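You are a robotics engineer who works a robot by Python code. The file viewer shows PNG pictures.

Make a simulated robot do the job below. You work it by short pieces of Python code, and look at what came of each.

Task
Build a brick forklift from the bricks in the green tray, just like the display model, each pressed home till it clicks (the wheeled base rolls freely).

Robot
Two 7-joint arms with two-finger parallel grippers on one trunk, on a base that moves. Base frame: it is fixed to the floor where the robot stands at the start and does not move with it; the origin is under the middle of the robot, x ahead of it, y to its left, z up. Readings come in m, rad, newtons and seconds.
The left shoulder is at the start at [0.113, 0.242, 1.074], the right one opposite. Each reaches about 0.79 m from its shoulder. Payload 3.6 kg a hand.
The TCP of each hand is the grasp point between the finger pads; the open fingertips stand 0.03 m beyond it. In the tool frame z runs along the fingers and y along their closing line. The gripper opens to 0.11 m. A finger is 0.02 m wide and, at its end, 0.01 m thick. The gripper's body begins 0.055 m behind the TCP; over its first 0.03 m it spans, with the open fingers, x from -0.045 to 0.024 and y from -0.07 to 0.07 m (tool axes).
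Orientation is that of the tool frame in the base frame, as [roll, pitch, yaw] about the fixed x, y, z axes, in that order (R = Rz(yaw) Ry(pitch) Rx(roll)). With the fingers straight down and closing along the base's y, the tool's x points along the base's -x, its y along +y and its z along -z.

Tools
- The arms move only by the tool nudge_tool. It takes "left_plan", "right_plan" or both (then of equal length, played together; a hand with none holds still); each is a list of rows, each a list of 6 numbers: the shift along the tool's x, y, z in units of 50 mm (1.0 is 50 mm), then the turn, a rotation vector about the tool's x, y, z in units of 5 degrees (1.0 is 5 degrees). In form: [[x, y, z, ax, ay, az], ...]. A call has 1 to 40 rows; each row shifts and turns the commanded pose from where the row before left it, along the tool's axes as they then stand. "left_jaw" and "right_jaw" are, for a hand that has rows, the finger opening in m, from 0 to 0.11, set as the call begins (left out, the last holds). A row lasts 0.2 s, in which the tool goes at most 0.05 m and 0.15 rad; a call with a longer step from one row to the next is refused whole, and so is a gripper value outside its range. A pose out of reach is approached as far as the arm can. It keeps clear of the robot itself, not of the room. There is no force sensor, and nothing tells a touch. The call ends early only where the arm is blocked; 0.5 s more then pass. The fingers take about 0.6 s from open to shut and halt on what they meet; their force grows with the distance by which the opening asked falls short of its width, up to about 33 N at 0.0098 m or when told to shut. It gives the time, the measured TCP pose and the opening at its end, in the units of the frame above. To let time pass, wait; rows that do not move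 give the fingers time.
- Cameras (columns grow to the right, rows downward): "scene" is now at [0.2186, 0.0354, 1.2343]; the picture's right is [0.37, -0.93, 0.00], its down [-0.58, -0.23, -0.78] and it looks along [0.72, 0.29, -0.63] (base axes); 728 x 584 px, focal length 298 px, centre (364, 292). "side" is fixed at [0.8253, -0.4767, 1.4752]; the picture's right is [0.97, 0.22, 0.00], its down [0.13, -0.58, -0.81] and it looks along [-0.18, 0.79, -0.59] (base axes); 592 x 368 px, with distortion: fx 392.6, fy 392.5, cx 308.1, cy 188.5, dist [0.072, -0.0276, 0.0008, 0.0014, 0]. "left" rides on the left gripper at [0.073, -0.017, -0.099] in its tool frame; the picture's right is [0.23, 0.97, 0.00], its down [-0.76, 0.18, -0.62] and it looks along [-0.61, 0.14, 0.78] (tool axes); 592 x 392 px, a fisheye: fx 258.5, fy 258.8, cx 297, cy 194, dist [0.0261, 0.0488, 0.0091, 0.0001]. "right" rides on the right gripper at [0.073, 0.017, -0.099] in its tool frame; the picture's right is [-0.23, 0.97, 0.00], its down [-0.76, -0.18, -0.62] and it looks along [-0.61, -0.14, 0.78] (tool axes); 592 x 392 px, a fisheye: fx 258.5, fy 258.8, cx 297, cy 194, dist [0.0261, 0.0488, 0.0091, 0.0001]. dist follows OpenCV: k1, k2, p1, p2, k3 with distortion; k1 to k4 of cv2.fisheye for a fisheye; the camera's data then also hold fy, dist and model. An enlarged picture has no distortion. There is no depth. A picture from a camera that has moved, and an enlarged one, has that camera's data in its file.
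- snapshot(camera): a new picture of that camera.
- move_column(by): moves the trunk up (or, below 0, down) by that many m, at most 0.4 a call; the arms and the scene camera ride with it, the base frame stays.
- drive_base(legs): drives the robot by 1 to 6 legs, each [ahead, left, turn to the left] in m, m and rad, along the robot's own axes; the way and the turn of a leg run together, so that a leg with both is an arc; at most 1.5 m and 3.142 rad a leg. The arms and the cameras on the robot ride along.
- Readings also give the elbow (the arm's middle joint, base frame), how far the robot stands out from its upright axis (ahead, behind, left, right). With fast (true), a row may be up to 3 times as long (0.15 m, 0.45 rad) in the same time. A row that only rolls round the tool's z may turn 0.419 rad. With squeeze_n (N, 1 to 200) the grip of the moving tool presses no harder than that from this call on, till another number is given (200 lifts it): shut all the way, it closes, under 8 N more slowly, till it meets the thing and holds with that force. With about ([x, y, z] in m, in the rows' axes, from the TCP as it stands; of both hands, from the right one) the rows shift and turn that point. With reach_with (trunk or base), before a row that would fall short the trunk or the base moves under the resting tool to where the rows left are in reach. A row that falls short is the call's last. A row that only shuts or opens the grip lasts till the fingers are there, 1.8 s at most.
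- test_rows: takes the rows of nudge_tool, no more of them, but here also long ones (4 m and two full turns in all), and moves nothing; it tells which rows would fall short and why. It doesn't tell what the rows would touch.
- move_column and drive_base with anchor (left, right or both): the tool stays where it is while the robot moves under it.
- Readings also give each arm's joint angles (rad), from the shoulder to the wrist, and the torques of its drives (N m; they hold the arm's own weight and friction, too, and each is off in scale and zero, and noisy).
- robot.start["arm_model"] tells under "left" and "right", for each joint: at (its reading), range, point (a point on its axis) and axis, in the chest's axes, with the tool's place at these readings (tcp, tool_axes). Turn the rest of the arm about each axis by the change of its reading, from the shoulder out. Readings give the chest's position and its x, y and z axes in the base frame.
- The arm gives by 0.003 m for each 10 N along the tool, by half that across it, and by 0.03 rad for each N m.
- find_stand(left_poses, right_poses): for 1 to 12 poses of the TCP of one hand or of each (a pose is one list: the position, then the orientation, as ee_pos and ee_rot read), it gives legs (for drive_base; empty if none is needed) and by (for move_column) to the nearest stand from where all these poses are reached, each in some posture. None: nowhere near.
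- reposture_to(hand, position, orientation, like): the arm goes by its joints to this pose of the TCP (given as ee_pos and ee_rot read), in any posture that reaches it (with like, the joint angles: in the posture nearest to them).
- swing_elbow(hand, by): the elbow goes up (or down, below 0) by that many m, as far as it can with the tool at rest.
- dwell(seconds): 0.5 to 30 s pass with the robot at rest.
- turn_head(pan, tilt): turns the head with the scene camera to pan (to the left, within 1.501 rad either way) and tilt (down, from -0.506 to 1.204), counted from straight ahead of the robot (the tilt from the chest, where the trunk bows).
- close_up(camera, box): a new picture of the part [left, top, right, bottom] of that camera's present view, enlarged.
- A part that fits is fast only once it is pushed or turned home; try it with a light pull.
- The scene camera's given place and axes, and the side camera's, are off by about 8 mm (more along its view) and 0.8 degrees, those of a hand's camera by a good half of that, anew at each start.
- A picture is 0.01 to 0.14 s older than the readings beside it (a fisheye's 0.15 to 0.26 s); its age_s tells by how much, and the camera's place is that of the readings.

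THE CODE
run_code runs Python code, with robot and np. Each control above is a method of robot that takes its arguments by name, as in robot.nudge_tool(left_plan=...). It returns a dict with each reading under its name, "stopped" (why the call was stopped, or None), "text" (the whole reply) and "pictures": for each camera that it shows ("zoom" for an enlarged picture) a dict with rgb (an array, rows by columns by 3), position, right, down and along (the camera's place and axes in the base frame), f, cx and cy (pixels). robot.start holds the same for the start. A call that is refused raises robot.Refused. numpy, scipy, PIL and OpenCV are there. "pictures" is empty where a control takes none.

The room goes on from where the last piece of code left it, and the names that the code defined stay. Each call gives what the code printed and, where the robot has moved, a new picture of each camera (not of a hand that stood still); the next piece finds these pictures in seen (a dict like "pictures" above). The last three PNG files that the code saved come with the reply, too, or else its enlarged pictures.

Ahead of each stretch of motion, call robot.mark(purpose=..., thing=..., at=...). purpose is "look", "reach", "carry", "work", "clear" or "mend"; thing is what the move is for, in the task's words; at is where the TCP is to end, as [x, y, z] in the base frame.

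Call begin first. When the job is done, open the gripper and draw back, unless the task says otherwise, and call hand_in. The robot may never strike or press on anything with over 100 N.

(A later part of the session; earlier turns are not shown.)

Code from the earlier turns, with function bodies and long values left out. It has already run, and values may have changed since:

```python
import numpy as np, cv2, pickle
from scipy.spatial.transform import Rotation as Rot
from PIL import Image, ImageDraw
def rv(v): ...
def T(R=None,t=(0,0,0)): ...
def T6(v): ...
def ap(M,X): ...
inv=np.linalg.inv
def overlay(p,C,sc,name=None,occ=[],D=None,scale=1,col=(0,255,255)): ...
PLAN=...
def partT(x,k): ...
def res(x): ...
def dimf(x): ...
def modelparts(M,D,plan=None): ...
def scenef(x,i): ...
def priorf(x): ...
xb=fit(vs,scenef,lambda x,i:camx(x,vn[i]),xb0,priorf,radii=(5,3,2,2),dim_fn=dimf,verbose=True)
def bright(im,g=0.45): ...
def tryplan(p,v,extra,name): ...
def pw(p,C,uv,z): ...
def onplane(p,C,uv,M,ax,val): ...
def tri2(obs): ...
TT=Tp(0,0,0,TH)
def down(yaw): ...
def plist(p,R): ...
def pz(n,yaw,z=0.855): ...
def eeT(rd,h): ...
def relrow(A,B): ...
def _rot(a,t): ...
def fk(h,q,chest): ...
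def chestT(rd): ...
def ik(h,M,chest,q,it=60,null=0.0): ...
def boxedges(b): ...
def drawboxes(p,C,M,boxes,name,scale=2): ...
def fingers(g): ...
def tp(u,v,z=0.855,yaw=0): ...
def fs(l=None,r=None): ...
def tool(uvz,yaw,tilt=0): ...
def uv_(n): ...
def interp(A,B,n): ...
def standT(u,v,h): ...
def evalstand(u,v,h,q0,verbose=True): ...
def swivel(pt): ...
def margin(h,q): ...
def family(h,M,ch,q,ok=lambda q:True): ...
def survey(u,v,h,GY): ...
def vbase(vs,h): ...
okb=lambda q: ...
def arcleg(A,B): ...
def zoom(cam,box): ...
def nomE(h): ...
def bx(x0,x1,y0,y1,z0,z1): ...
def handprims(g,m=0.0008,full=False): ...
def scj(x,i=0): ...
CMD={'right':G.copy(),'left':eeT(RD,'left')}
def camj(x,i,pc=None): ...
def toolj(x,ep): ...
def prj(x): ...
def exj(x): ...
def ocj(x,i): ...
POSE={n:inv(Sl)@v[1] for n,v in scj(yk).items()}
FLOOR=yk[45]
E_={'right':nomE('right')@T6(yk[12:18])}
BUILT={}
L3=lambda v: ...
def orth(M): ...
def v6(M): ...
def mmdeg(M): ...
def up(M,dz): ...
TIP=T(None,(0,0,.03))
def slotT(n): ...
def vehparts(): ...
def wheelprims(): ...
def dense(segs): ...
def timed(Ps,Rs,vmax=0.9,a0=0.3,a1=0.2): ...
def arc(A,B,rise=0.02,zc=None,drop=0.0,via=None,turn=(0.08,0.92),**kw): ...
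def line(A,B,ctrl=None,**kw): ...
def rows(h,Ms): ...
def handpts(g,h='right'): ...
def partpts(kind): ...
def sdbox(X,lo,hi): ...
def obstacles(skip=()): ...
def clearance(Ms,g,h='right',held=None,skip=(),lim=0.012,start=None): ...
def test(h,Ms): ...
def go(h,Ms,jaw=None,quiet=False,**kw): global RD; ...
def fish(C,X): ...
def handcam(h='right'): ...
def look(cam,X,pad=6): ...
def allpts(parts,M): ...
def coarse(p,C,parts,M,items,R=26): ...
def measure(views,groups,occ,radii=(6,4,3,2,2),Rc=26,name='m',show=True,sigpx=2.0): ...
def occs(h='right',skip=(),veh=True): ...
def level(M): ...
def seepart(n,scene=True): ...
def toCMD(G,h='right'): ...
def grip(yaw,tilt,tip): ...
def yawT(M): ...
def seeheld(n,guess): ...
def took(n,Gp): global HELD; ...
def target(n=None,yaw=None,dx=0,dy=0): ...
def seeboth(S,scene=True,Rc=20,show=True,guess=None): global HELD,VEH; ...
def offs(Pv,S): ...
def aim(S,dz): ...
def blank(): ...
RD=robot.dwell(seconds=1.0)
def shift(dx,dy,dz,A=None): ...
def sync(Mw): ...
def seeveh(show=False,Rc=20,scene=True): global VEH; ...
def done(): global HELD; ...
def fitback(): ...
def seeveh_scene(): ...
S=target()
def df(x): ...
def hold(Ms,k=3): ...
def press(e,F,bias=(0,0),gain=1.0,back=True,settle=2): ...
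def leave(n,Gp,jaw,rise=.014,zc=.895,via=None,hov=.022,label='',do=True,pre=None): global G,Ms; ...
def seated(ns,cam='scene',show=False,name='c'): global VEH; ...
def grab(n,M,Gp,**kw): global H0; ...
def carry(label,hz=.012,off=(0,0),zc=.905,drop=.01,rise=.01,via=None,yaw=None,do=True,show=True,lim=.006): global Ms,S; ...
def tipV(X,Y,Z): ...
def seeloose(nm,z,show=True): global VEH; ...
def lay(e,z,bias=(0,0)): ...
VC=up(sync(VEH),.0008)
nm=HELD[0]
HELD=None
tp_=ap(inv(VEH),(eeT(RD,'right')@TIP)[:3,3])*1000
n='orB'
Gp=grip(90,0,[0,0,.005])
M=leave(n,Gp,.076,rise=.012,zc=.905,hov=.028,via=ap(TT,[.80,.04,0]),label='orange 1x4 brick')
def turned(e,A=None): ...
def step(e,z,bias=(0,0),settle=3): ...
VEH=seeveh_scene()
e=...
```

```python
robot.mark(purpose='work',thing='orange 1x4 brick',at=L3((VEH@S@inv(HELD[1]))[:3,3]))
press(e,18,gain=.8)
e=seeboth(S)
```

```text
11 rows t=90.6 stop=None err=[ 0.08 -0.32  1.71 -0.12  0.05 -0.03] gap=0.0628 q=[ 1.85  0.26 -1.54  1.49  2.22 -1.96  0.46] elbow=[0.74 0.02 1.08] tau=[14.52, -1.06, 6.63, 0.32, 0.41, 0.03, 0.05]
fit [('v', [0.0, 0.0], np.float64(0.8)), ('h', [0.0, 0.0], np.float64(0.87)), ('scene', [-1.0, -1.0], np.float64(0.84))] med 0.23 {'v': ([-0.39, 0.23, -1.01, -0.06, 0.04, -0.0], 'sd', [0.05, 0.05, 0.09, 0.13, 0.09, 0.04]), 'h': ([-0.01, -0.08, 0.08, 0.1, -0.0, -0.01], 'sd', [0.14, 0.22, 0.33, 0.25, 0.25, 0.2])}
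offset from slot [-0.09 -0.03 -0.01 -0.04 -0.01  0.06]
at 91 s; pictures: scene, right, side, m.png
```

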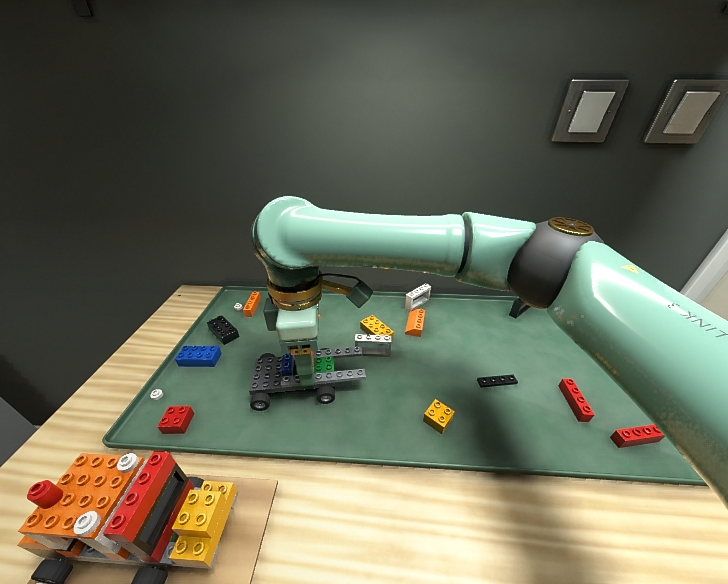

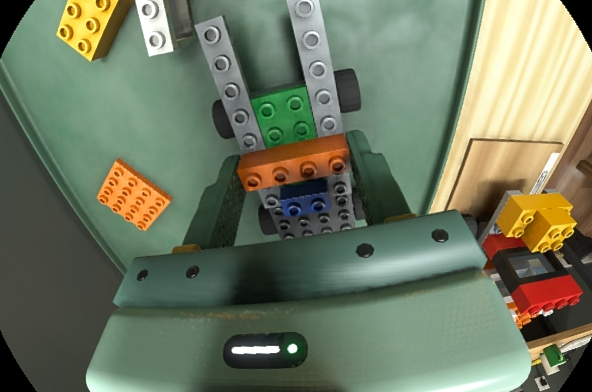

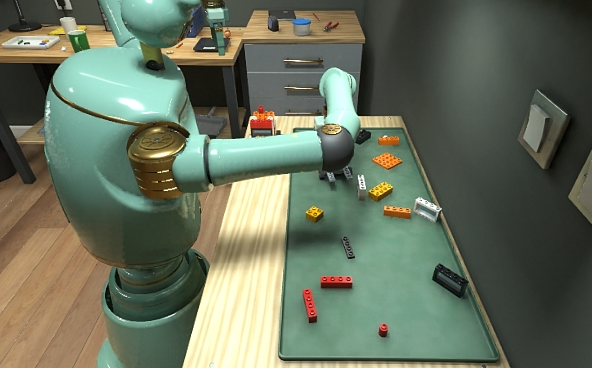

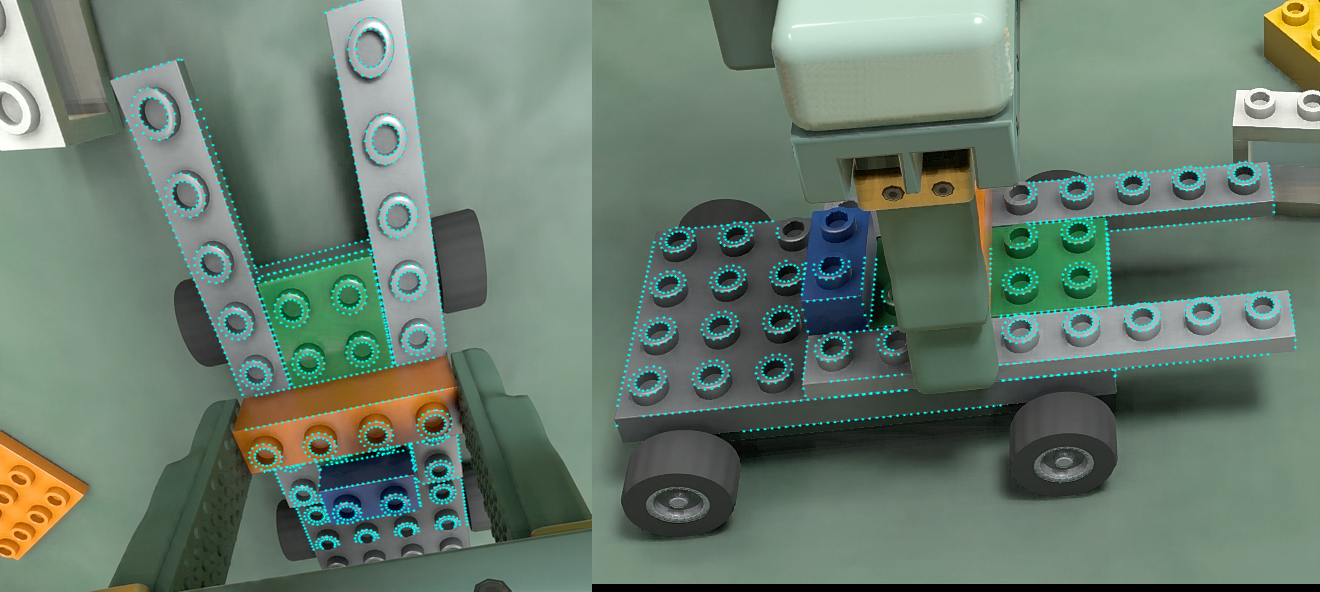

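```python
PLAN['winA'],PLAN['winB']=('win',5,0,4,1),('win',2,0,4,1)
done();VEH=sync(VEH)
n='winA';Gp=grip(90,0,[0,0,.012])
M=leave(n,Gp,.074,rise=.024,zc=.895,hov=.038,label='white window')
```

```text
yaw 0.5 20 {'v_orB': (np.float64(4.5), 1), 'v_orB.s': (np.float64(7.3), 1)} {'winA': (np.float64(5.2), 1)} every row is in reach
20 rows t=94.7 stop=None err=[ 0.9  -0.21  1.38 -0.    0.12  0.18] gap=0.0739 q=[ 2.1   0.51 -1.89  1.52  2.33 -1.68  1.8 ] elbow=[ 0.73 -0.05  1.14] tau=[16.06, -1.05, 6.95, -1.12, 0.03, -0.04, 0.04]
fit [('p', [0.0, -8.0], np.float64(0.95))] med 0.24 {'p': ([-0.21, -0.55, -0.86, 0.11, -0.05, -0.02], 'sd', [0.09, 0.11, 0.21, 0.11, 0.13, 0.12])}
moved by [-0.59 -1.21 -2.24  0.    0.   -0.2 ]
at 95 s; pictures: scene, right, side, m.png
```

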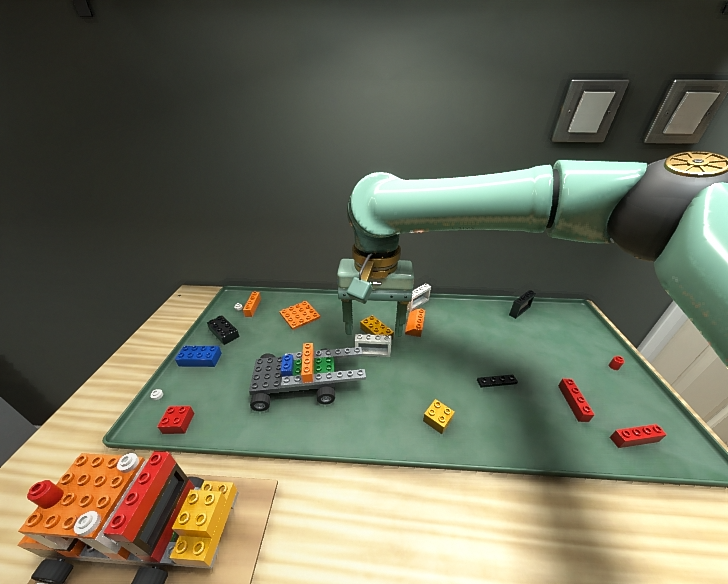

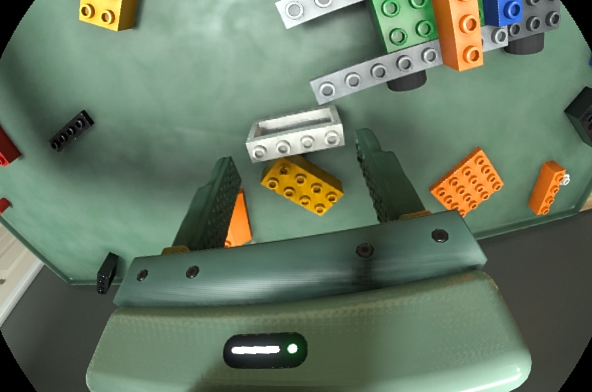

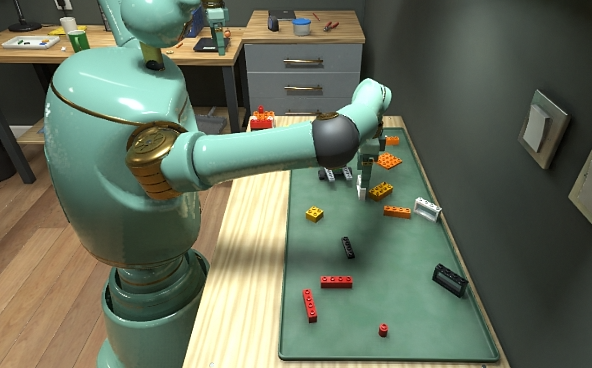

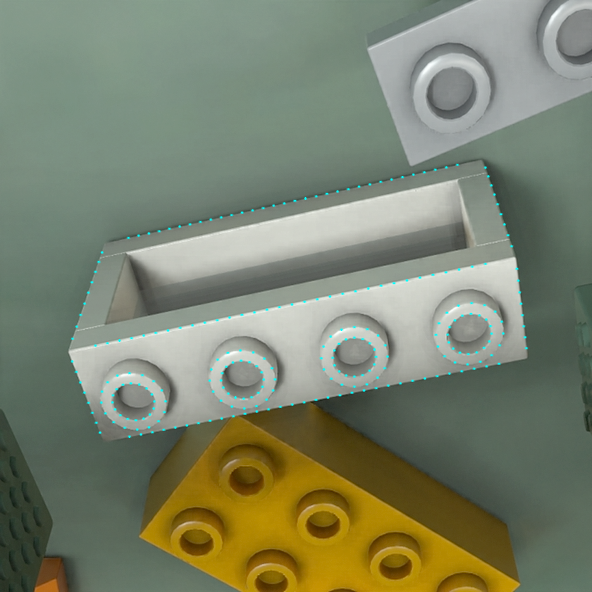

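```python
def place(e,label,F,bias=(0,0),z=5.3,tol=.75,show=True):
    step(e,z,bias);e=seeboth(S,show=False)
    if np.hypot(e[0]-bias[0],e[1]-bias[1])>tol+.4 or abs(e[5])>.5 or e[2]<4.4: print('NOT PRESSED');seeboth(S);return e
    robot.mark(purpose='work',thing=label,at=L3((VEH@S@inv(HELD[1]))[:3,3]))
    press(e,F,bias=(bias[0]*.5,bias[1]*.5),gain=.8);return seeboth(S,show=show)
grab(n,M,Gp);VEH=seeveh_scene();VEH[2,3]=FLOOR+.031
e=None
if .060<RD['right_finger_gap']<.065: e=carry('white window',hz=.010,zc=.925,drop=.008,rise=.045,show=False)
if e is not None: e=place(e,'white window',18)
```

```text
2 rows t=96.7 stop=None err=[ 0.09  0.2   0.61  0.04  0.07 -0.13] gap=0.0627 q=[ 2.03  0.51 -1.9   1.53  2.22 -1.6   1.8 ] elbow=[ 0.74 -0.05  1.12] tau=[16.5, 0.11, 6.86, -0.85, -0.02, -0.09, 0.13]
fit [('h', [-1.0, 8.0], np.float64(0.69))] med 0.35 {'h': ([0.04, 0.31, 1.36, 0.09, -0.17, 0.17], 'sd', [0.25, 0.17, 0.25, 0.17, 0.34, 0.27])}
in hand off [ 0.04  0.31  1.36  0.09 -0.17  0.17]
fit [('w', [0.0, 0.0], np.float64(0.69)), ('v', [0.0, -3.0], np.float64(0.78))] med 0.29 {'w': ([0.26, 0.28, 0.07, -0.0, 0.02, -0.0], 'sd', [0.28, 0.23, 0.3, 0.07, 0.07, 0.07]), 'v': ([0.22, -0.73, 2.74, 0.04, -0.03, 0.02], 'sd', [0.07, 0.27, 0.31, 0.11, 0.1, 0.09])}
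yaw 100.7 22 {} every row is in reach
22 rows t=101.2 stop=None err=[ 1.57 -0.14 -0.06 -0.22 -0.12 -0.2 ] gap=0.0627 q=[ 1.9   0.26 -1.5   1.48  2.32 -2.06  0.51] elbow=[0.74 0.03 1.09] tau=[16.41, 0.11, 7.45, 0.17, 0.06, -0.12, 0.07]
fit [('v', [-7.0, -1.0], np.float64(0.79)), ('h', [-1.0, -1.0], np.float64(0.79)), ('scene', [-3.0, 3.0], np.float64(0.81))] med 0.23 {'v': ([0.82, 2.06, -0.07, 0.05, -0.01, -0.05], 'sd', [0.05, 0.05, 0.12, 0.14, 0.08, 0.04]), 'h': ([-0.06, -0.14, 0.04, -0.02, 0.05, -0.05], 'sd', [0.18, 0.18, 0.27, 0.19, 0.23, 0.2])}
offset from slot [ 0.26 -0.67 10.04 -0.08 -0.26 -0.19]
6 rows t=102.5 stop=None err=[-0.44 -0.34  0.68 -0.22 -0.12 -0.2 ] gap=0.0627 q=[ 1.89  0.26 -1.5   1.48  2.31 -2.05  0.51] elbow=[0.74 0.03 1.09] tau=[16.18, -0.26, 7.28, -0.11, 0.02, -0.07, 0.07]
fit [('v', [8.0, 2.0], np.float64(0.78)), ('h', [-1.0, -1.0], np.float64(0.83)), ('scene', [2.0, -5.0], np.float64(0.83))] med 0.25 {'v': ([-0.92, -2.19, 0.03, -0.03, 0.0, 0.02], 'sd', [0.05, 0.05, 0.12, 0.14, 0.08, 0.04]), 'h': ([-0.04, -0.11, 0.0, -0.0, 0.04, -0.04], 'sd', [0.18, 0.16, 0.26, 0.19, 0.23, 0.2])}
offset from slot [ 0.27  0.25  5.97 -0.04 -0.24 -0.2 ]
11 rows t=104.8 stop=None err=[-0.67  1.14  3.65  0.01 -0.08 -0.14] gap=0.0627 q=[ 1.88  0.26 -1.5   1.48  2.29 -2.04  0.5 ] elbow=[0.74 0.03 1.09] tau=[14.3, -0.3, 5.68, -0.11, -0.19, -0.17, 0.13]
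fit [('v', [0.0, 7.0], np.float64(0.8)), ('h', [-1.0, 0.0], np.float64(0.82)), ('scene', [6.0, -2.0], np.float64(0.83))] med 0.23 {'v': ([-1.67, 0.59, 1.54, -0.0, 0.03, -0.03], 'sd', [0.05, 0.05, 0.11, 0.13, 0.08, 0.04]), 'h': ([-0.05, -0.16, 0.01, -0.06, 0.05, -0.03], 'sd', [0.18, 0.16, 0.26, 0.19, 0.23, 0.2])}
offset from slot [ 0.15 -0.11  0.45  0.01 -0.1  -0.11]
at 105 s; pictures: scene, right, side, m.png
```

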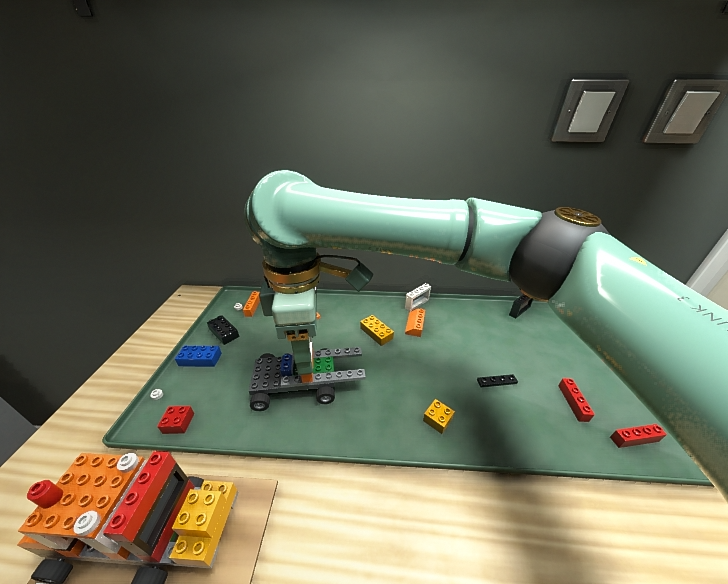

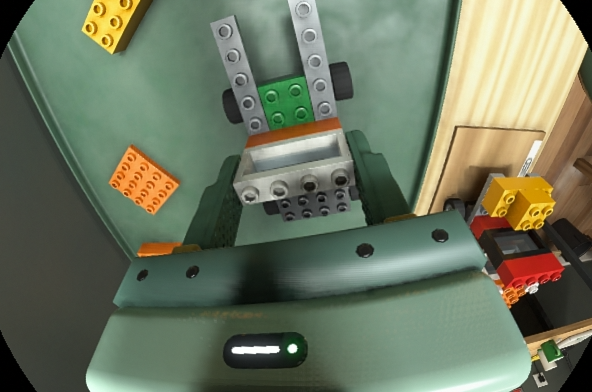

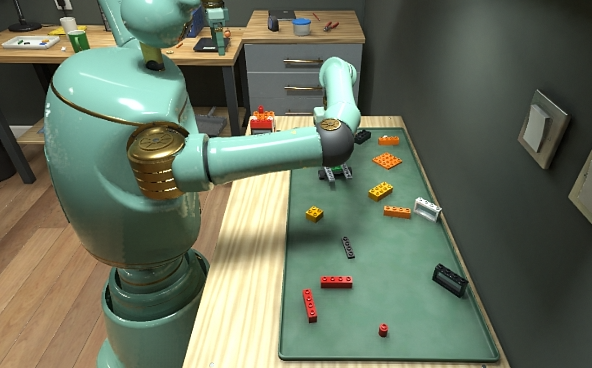

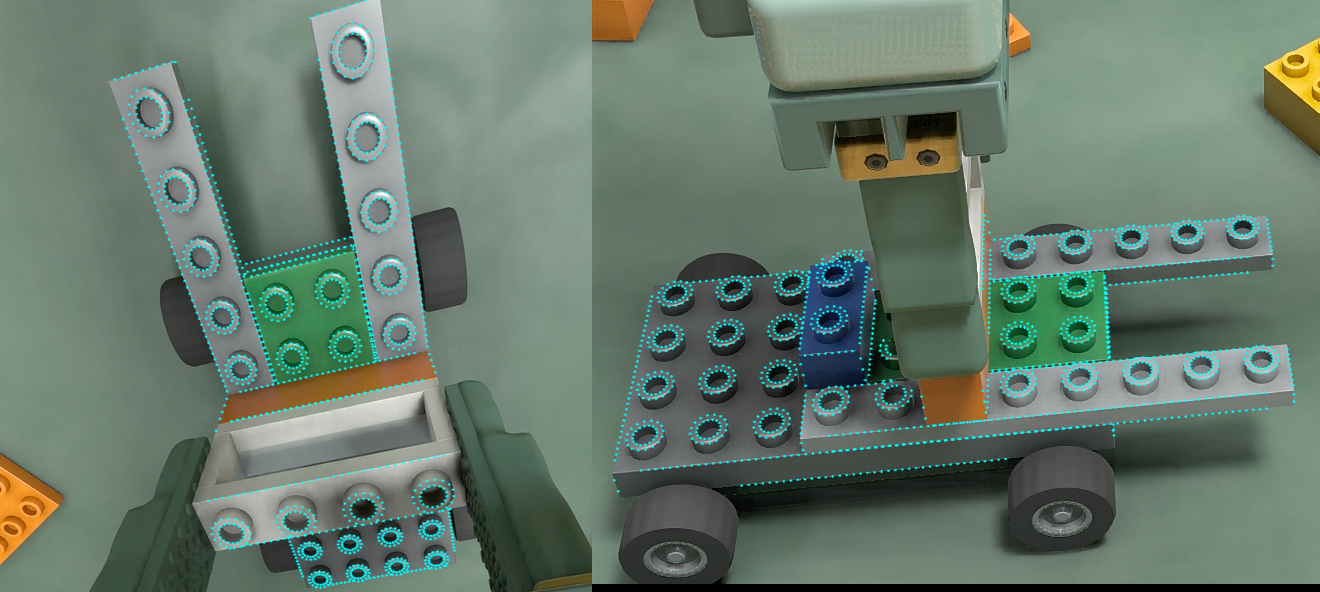

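```python
done();VEH=sync(VEH);VEH[2,3]=FLOOR+.031
E_['left']=nomE('left')@T6(xb[12:18])
HL=grip(0,30,[-.041,0,.0062]);GL=VEH@HL;print('left yaw',yawT(GL),GL[:3,3])
CMD['left']=eeT(RD,'left');HvL=up(GL,.018)
ML_=line(CMD['left'],HvL,ctrl=[ap(TT,[.62,.62,1.07]),ap(TT,[.745,.40,1.02])])
print(len(ML_),clearance(ML_,.11,h='left',lim=.04),test('left',ML_+[GL]))
n='redA';Gp=grip(90,0,[0,0,.005])
leave(n,Gp,.076,rise=.036,zc=.945,hov=.028,via=ap(TT,[.79,.10,0]),do=False)
q=np.array(RD['left_joint angles']);ch=chestT(RD)
for M_ in ML_: q,er,pt=ik('left',M_,ch,q,it=30,null=.03)
print(q,er,ap(inv(TT),pt[[3,5]]));blank()
```

```text
left yaw -79.04964247917044 [0.6444 0.5485 0.887 ]
18 {'v_base': (np.float64(30.2), 17), 'v_base.s': (np.float64(30.2), 17), 'v_greyB': (np.float64(36.5), 17), 'v_greyB.s': (np.float64(37.7), 17), 'v_greyA': (np.float64(36.5), 17), 'v_greyA.s': (np.float64(37.7), 17), 'wheel': (np.float64(23.6), 17)} left hand would fall short: row 15, 16 (row 15: joint 1, 2 at its end (1 is at the shoulder); short by 0.025 m and 0.105 rad; another posture of the arm reaches the last pose; with reach_with the robot looks for a place from which the rows are in reach)
yaw 90.4 17 {'v_winA': (np.float64(6.2), 0)} {'redA': (np.float64(6.3), 1), 'floor': (np.float64(5.0), 1)} every row is in reach
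[-1.1319  2.5456  1.3362  1.5538  2.434  -1.2178 -0.5057] 0.04517033010133027 [[0.469  0.6594 1.1121]
 [0.7231 0.5252 1.0779]]
at 105 s; pictures: scene, side, m.png
```

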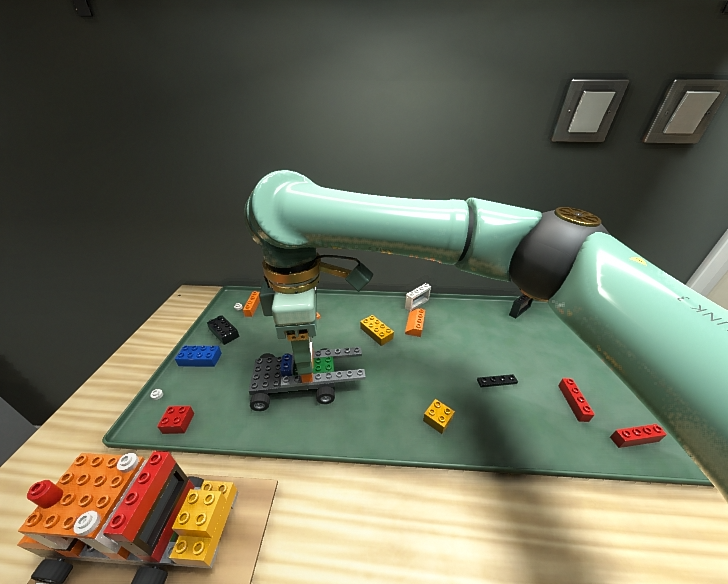

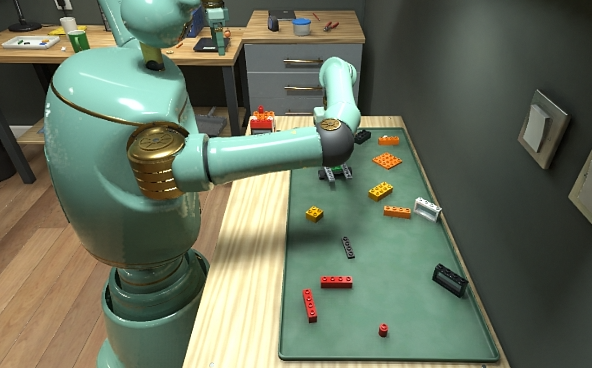

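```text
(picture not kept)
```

```python
qL=np.array(RD['left_joint angles'])
qe,er,pt=ik('left',GL,ch,[1.9,0.5,-1.7,1.5,2.4,-1.3,-.5],it=80,null=.05);print('hold',qe,er,ap(inv(TT),pt[[3,5]]))
for tg,yw,tl in[((.70,.50,1.02),-70,25),((.66,.56,1.03),-55,20)]:
    GW=tool(tg,yw,tl);q,er,pt=ik('left',GW,ch,qe,it=80,null=.05);print(tg,q,er)
    for s in np.linspace(0,1,7):
        F,ax,pt=fk('left',qL+(q-qL)*s,ch);print('   ',ap(inv(TT),ap(F,[0,0,.03])).round(2),ap(inv(TT),pt[3]).round(2),ap(inv(TT),pt[5]).round(2))
```

```text
hold [ 1.6937  0.5132 -1.4245  1.5419  2.2222 -1.4813 -0.3256] 1.5238455401338372e-07 [[0.4887 0.6413 1.0349]
 [0.7319 0.4854 1.0515]]
(0.7, 0.5, 1.02) [ 1.9877  0.785  -1.3128  1.6054  2.6038 -1.9353 -0.0279] 3.028692300802375e-07
    [0.39 0.71 1.05] [0.12 0.61 1.28] [0.39 0.71 1.27]
    [0.41 0.72 1.02] [0.1  0.66 1.21] [0.37 0.76 1.23]
    [0.46 0.71 0.99] [0.12 0.7  1.13] [0.39 0.79 1.19]
    [0.52 0.69 0.97] [0.18 0.73 1.08] [0.46 0.79 1.15]
    [0.59 0.64 0.97] [0.26 0.74 1.06] [0.53 0.75 1.15]
    [0.65 0.57 0.99] [0.35 0.73 1.07] [0.61 0.68 1.18]
    [0.7  0.5  1.02] [0.42 0.69 1.12] [0.67 0.59 1.22]
(0.66, 0.56, 1.03) [ 2.1107  0.9663 -1.4075  1.7222  2.6066 -1.975   0.1863] 2.9235335966405345e-07
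    [0.39 0.71 1.05] [0.12 0.61 1.28] [0.39 0.71 1.27]
    [0.4  0.72 1.02] [0.1  0.65 1.21] [0.36 0.75 1.24]
    [0.44 0.72 0.99] [0.11 0.69 1.14] [0.38 0.78 1.19]
    [0.49 0.69 0.98] [0.16 0.72 1.09] [0.43 0.78 1.17]
    [0.56 0.66 0.98] [0.22 0.74 1.07] [0.5  0.75 1.17]
    [0.61 0.61 1.  ] [0.3  0.74 1.09] [0.57 0.7  1.19]
    [0.66 0.56 1.03] [0.36 0.72 1.13] [0.62 0.62 1.24]
at 105 s; pictures: none, as the robot has not moved
```

```python
M=leave(n,Gp,.076,rise=.036,zc=.945,hov=.028,via=ap(TT,[.79,.10,0]),label='red 1x4 brick')
Mc=sync(M)
p=seated(['winA','orB'],show=True);VEH[2,3]=FLOOR+.031;GL=VEH@HL
GW=tool((.70,.50,1.02),-70,25);q,er,pt=ik('left',GW,ch,qe,it=80,null=.05)
robot.mark(purpose='reach',thing='wheeled base',at=L3(GL[:3,3]))
RD=robot.reposture_to(hand='left',position=L3(GW[:3,3]),orientation=L3(Rot.from_matrix(GW[:3,:3]).as_euler('xyz')),like=L3(q));CMD['left']=GW.copy()
print(RD['stopped'],RD['left_joint angles'],(eeT(RD,'left')[:3,3]-GW[:3,3])*1000)
HvL=up(GL,.012);ML_=hold(line(CMD['left'],HvL,ctrl=[(HvL@TIP)[:3,3]+[0,0,.08]]),2)
print(len(ML_),clearance(ML_,.11,h='left',lim=.03),clearance(ML_,.006,h='left',lim=.03),test('left',ML_+[GL]))
```

```text
yaw 90.4 17 {'v_winA': (np.float64(6.2), 0)} {'redA': (np.float64(6.3), 1), 'floor': (np.float64(5.0), 1)} every row is in reach
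17 rows t=108.3 stop=None err=[-0.9  -1.41  1.58 -0.09 -0.12  0.01] gap=0.0759 q=[ 1.83  1.6  -1.53  2.17  2.22 -1.95 -0.02] elbow=[ 0.55 -0.31  1.07] tau=[6.31, 0.33, 6.84, 0.27, 0.04, -0.14, 0.08]
fit [('p', [15.0, 3.0], np.float64(0.91))] med 0.38 {'p': ([-1.94, 0.96, -0.18, -0.01, -0.01, -0.02], 'sd', [0.08, 0.13, 0.25, 0.14, 0.16, 0.14])}
moved by [-0.85  2.26 -1.75  0.    0.   -0.04]
fit [('w', [0.0, -1.0], np.float64(0.73)), ('v', [0.0, -2.0], np.float64(0.77))] med 0.29 {'w': ([0.23, 0.18, 0.12, -0.0, -0.0, -0.01], 'sd', [0.26, 0.19, 0.27, 0.06, 0.07, 0.07]), 'v': ([-0.06, -0.38, 1.32, 0.02, -0.04, -0.1], 'sd', [0.06, 0.25, 0.28, 0.09, 0.07, 0.07])}
winA offset from slot [ 0.05 -0.14  0.24  0.04 -0.08 -0.05]
orB offset from slot [ 0.08 -0.12  0.4  -0.03  0.06 -0.01]
veh [  0.7599   0.337    0.856  -79.1403]
None [1.963, 0.778, -1.286, 1.607, 2.595, -1.951, -0.014] [ 1.1378  0.5842 -0.6892]
11 {'v_base': (np.float64(26.7), 8), 'v_base.s': (np.float64(27.7), 8), 'wheel': (np.float64(18.1), 8)} {'v_base': (np.float64(13.2), 8), 'v_base.s': (np.float64(9.0), 8), 'v_blue12': (np.float64(17.1), 8), 'v_blue12.s': (np.float64(19.6), 8), 'v_greyB': (np.float64(23.8), 8), 'v_greyB.s': (np.float64(24.1), 8), 'v_greyA': (np.float64(23.8), 8), 'v_greyA.s': (np.float64(24.1), 8), 'wheel': (np.float64(16.2), 8)} every row is in reach
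at 112 s; pictures: scene, right, left, side, m.png, c.png
```

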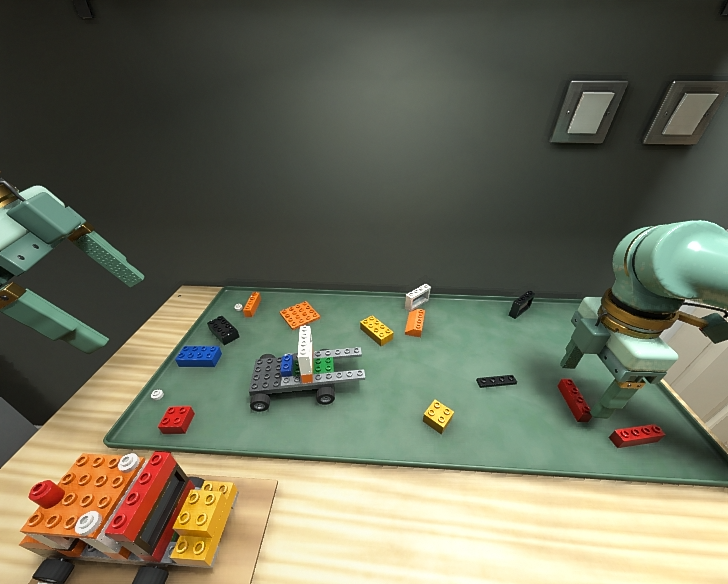

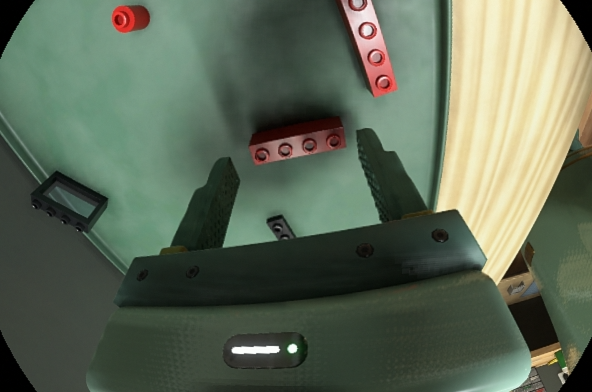

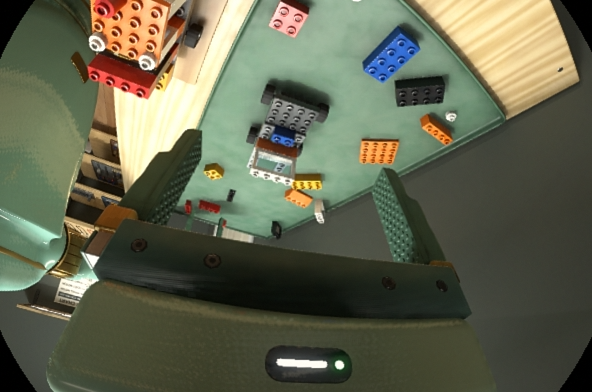

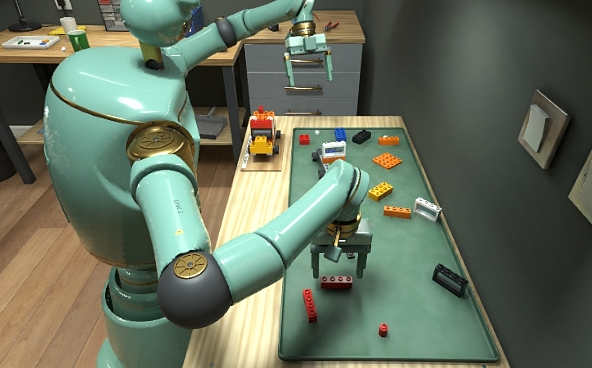

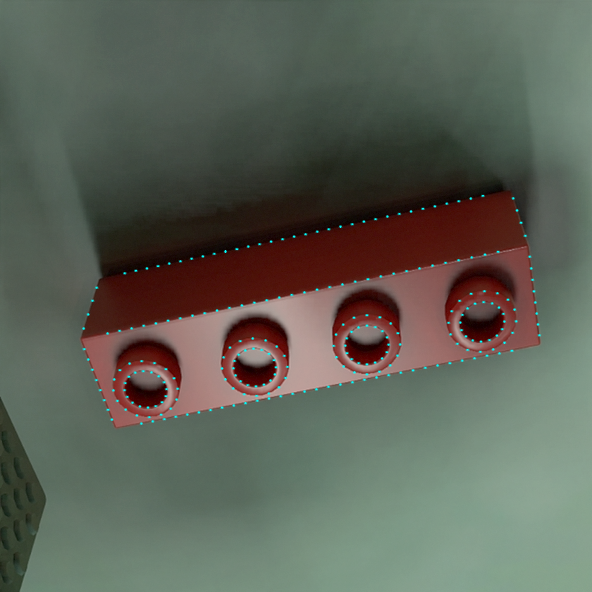

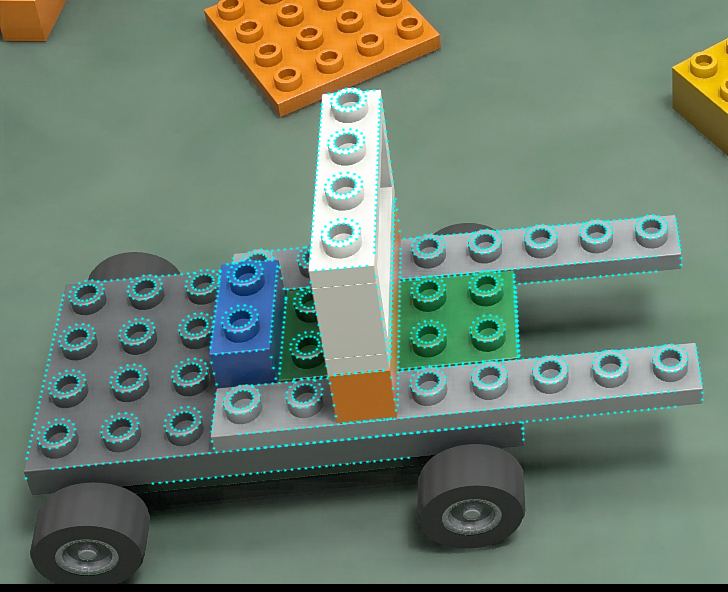

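```python
def go2(L,R,ljaw=None,rjaw=None,late=None):
    global RD
    k=max(len(L),len(R));L=list(L) or [CMD['left']];R=list(R) or [CMD['right']]
    if late=='right': R=[CMD['right']]*(k-len(R))+R
    if late=='left': L=[CMD['left']]*(k-len(L))+L
    L+=[L[-1]]*(k-len(L));R+=[R[-1]]*(k-len(R));a=dict(left_plan=rows('left',L),right_plan=rows('right',R))
    if ljaw is not None:a['left_jaw']=float(ljaw)
    if rjaw is not None:a['right_jaw']=float(rjaw)
    RD=robot.nudge_tool(**a);CMD['left']=orth(L[-1]);CMD['right']=orth(R[-1])
    print(k,'rows',RD['time_s'],RD['stopped'],[((eeT(RD,h)[:3,3]-CMD[h][:3,3])*1000).round(1) for h in('left','right')],RD['left_finger_gap'],RD['right_finger_gap'],'tauL',RD['left_joint torques'],'elbowL',ap(inv(TT),RD['left_elbow']).round(2))
    if RD['stopped'] or 'short' in RD['text']: print(RD['text']);raise RuntimeError('stopped')
M=seepart(n);POSE[n]=level(M);G=toCMD(POSE[n]@Gp);b=(G@TIP)[:3,3]
go2(ML_[:-2],line(CMD['right'],G,ctrl=[b+[0,0,.015]]),ljaw=.006)
go('right',[CMD['right']]*2,jaw=0);took(n,Gp);H0=HELD[1].copy()
vp=vehparts();p=look('scene',np.vstack([allpts(vp,VEH),ap(CMD['left'],[[0,0,-.02]])]),4)
o=measure([p],{'v':(vp,VEH,[.003,.003,.002,.005,.005,.01])},occs(veh=False),Rc=16,show=False)['v'];Cp=VEH@inv(o)@p['C']
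drawboxes(p,Cp,CMD['left'],fingers(.006),'a.png',1.5)
pl=look('left',allpts(vp,VEH),4);drawboxes(pl,CMD['left']@E_['left'],CMD['left'],fingers(.006),'b.png',1)
im=overlay(pl,CMD['left']@E_['left'],{k:(kd,VEH@M_) for k,(kd,M_) in vp.items()},occ=[(handprims(.006),CMD['left'])]);Image.fromarray(np.hstack([np.array(Image.open('b.png')),bright(im,.7)])).save('b.png')
```

```text
fit [('p', [15.0, 3.0], np.float64(0.93))] med 0.38 {'p': ([-1.92, 0.6, 0.47, -0.02, -0.01, -0.02], 'sd', [0.08, 0.13, 0.25, 0.14, 0.16, 0.14])}
9 rows 114.5 None [array([-0.3,  0.2,  1. ]), array([ 0.7, -2.3,  0.8])] 0.006 0.0759 tauL [16.23, 0.82, 6.99, 2.08, 0.18, 0.24, -0.12] elbowL [0.49 0.64 1.02]
2 rows t=115.6 stop=None err=[ 0.57 -2.12  0.37 -0.18 -0.23  0.05] gap=0.0631 q=[ 1.8   1.58 -1.62  2.17  2.09 -1.82 -0.08] elbow=[ 0.56 -0.31  1.07] tau=[6.16, 0.73, 6.47, 0.55, 0.05, -0.06, 0.08]
fit [('h', [1.0, 3.0], np.float64(0.9))] med 0.36 {'h': ([-0.03, 0.68, -0.23, 0.05, 0.04, -0.04], 'sd', [0.19, 0.17, 0.27, 0.24, 0.44, 0.29])}
in hand off [-0.03  0.68 -0.23  0.05  0.04 -0.04]
fit [('v', [0.0, -4.0], np.float64(0.83))] med 0.25 {'v': ([0.01, 0.32, 1.25, -0.0, -0.04, -0.04], 'sd', [0.04, 0.17, 0.2, 0.07, 0.05, 0.05])}
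at 116 s; pictures: scene, right, left, side, m.png, a.png, b.png
```

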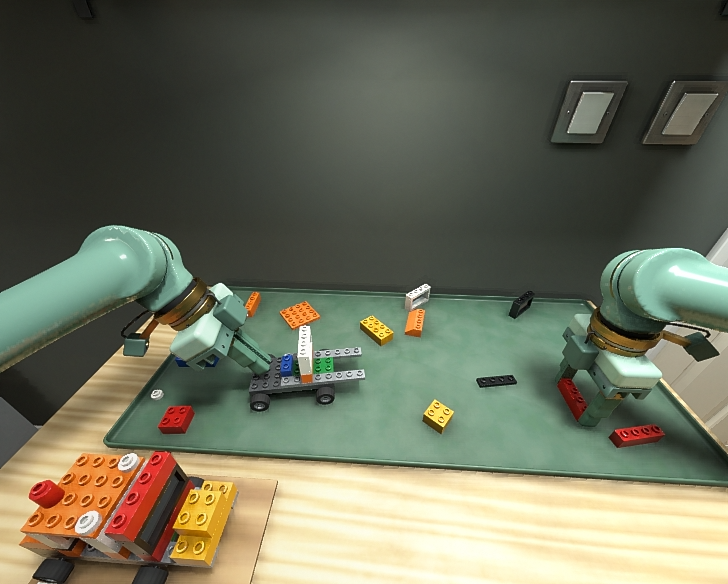

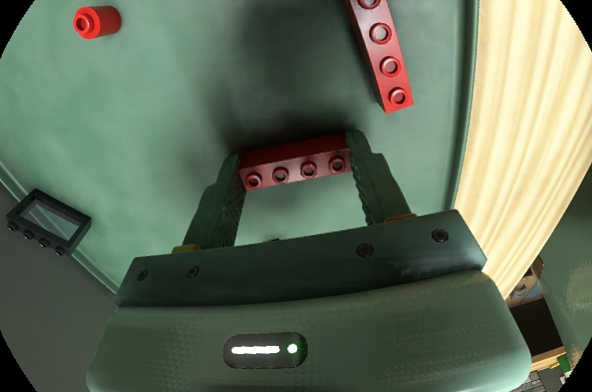

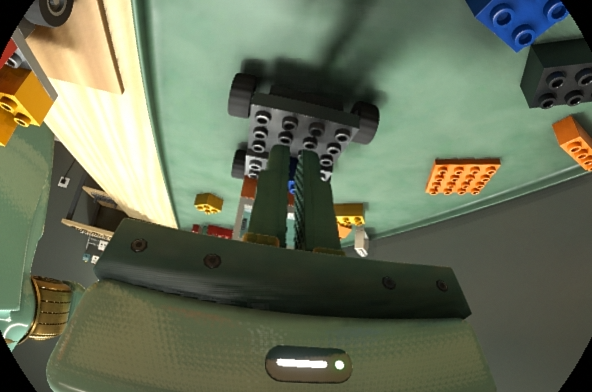

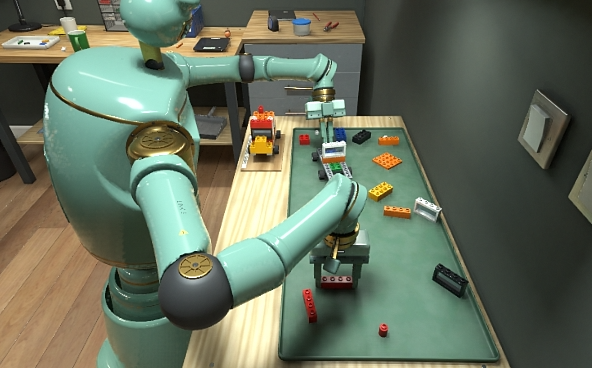

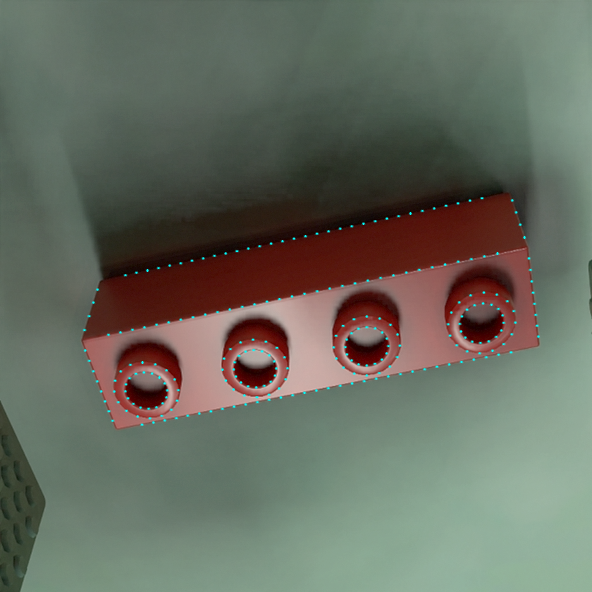

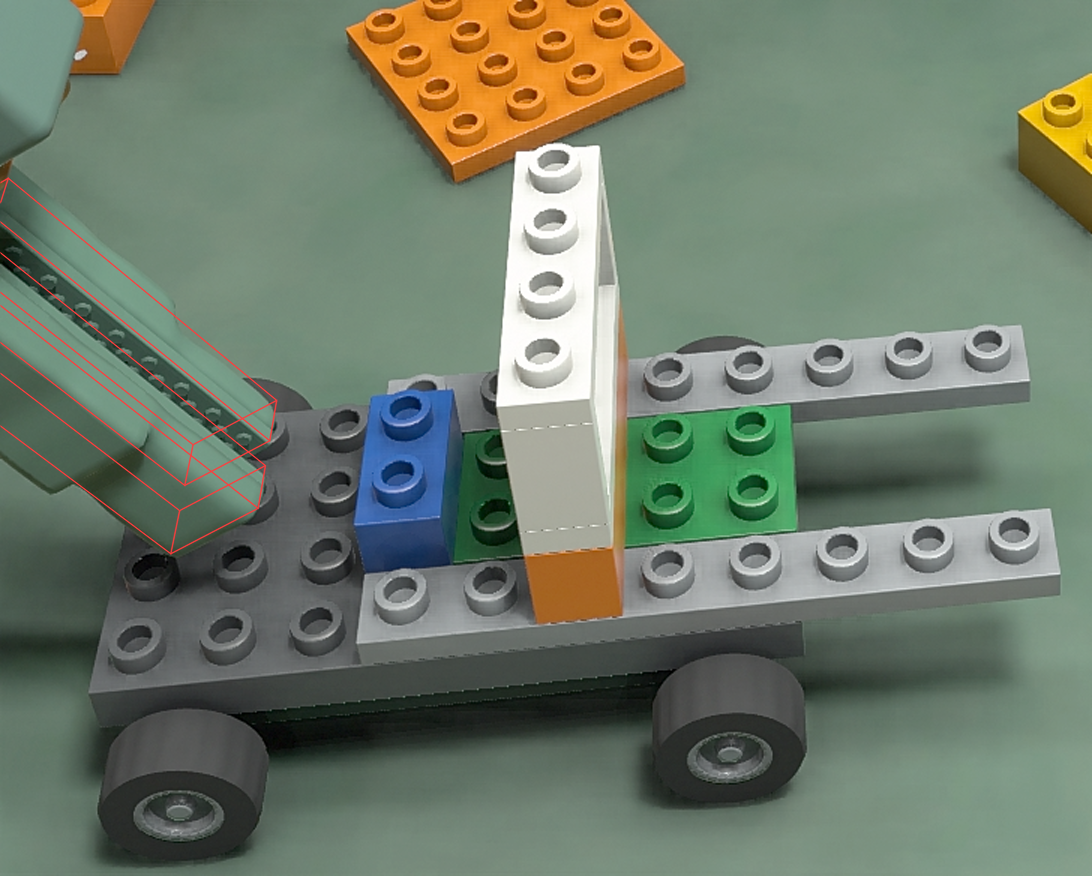

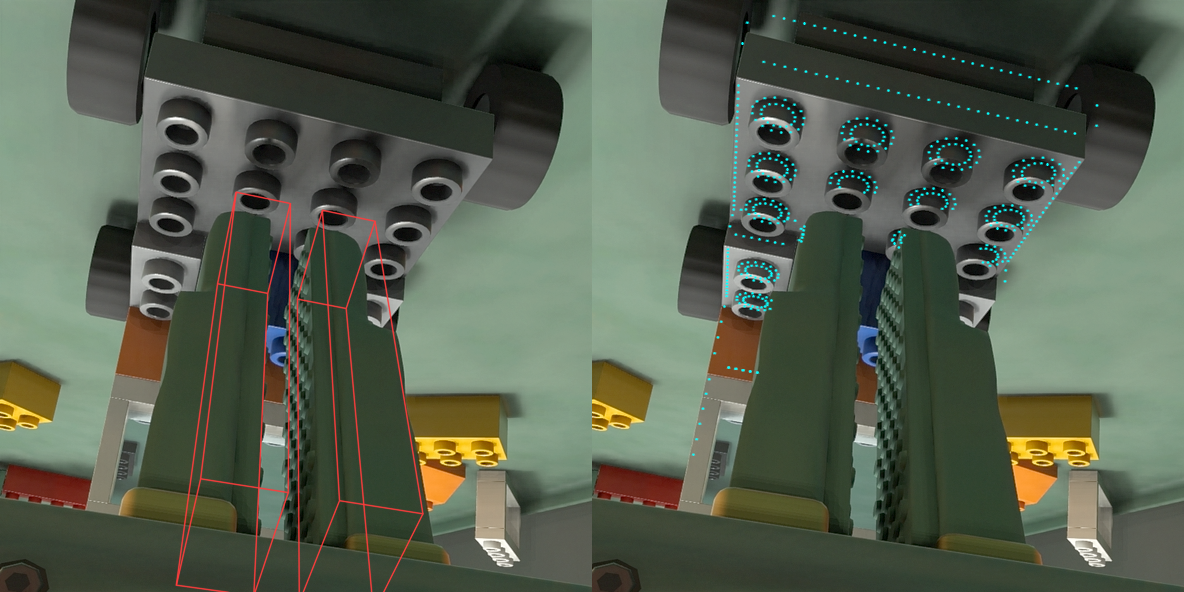

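```python
S=target();Hv=VEH@up(S,.010)@inv(HELD[1])
Ms=hold(arc(CMD['right'],Hv,rise=.022,zc=.91,drop=.008,via=ap(TT,[.775,.09,0])),3)
tx=test('right',Ms);print(len(Ms),clearance(Ms,.063,held=HELD,lim=.008),tx)
Lp=[shift(0,1.5*min(1,z/6),-z,CMD['left']) for z in(2,5,8,10,11.5,13,15,17,18)]
robot.mark(purpose='carry',thing='red 1x4 brick',at=L3((VEH@S@inv(HELD[1]))[:3,3]))
if 'every row' in tx:
    go2(Lp,Ms);e=seeboth(S);print(fitback())
```

```text
17 {'v_green.s': (np.float64(5.8), 13), 'v_greyB.s': (np.float64(5.8), 13), 'v_greyA.s': (np.float64(5.8), 13), 'floor': (np.float64(7.1), 0)} every row is in reach
17 rows 119.9 None [array([0.2, 0.2, 5.1]), array([1.1, 0.6, 0.7])] 0.0058 0.0631 tauL [9.6, 0.89, 0.97, 1.45, -0.78, -1.09, -0.19] elbowL [0.49 0.64 1.01]
fit [('v', [-5.0, 5.0], np.float64(0.86)), ('h', [0.0, -1.0], np.float64(0.85)), ('scene', [4.0, 1.0], np.float64(0.8))] med 0.27 {'v': ([-0.86, 1.25, 0.64, -0.01, 0.01, 0.04], 'sd', [0.08, 0.13, 0.22, 0.14, 0.14, 0.08]), 'h': ([0.01, -0.08, 0.0, 0.02, 0.02, 0.01], 'sd', [0.13, 0.2, 0.3, 0.24, 0.24, 0.19])}
offset from slot [ 0.84 -0.04 10.11 -0.01 -0.05 -0.14]
[  0.761    0.338    0.8555 -79.0963]
at 120 s; pictures: scene, right, left, side, m.png
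```

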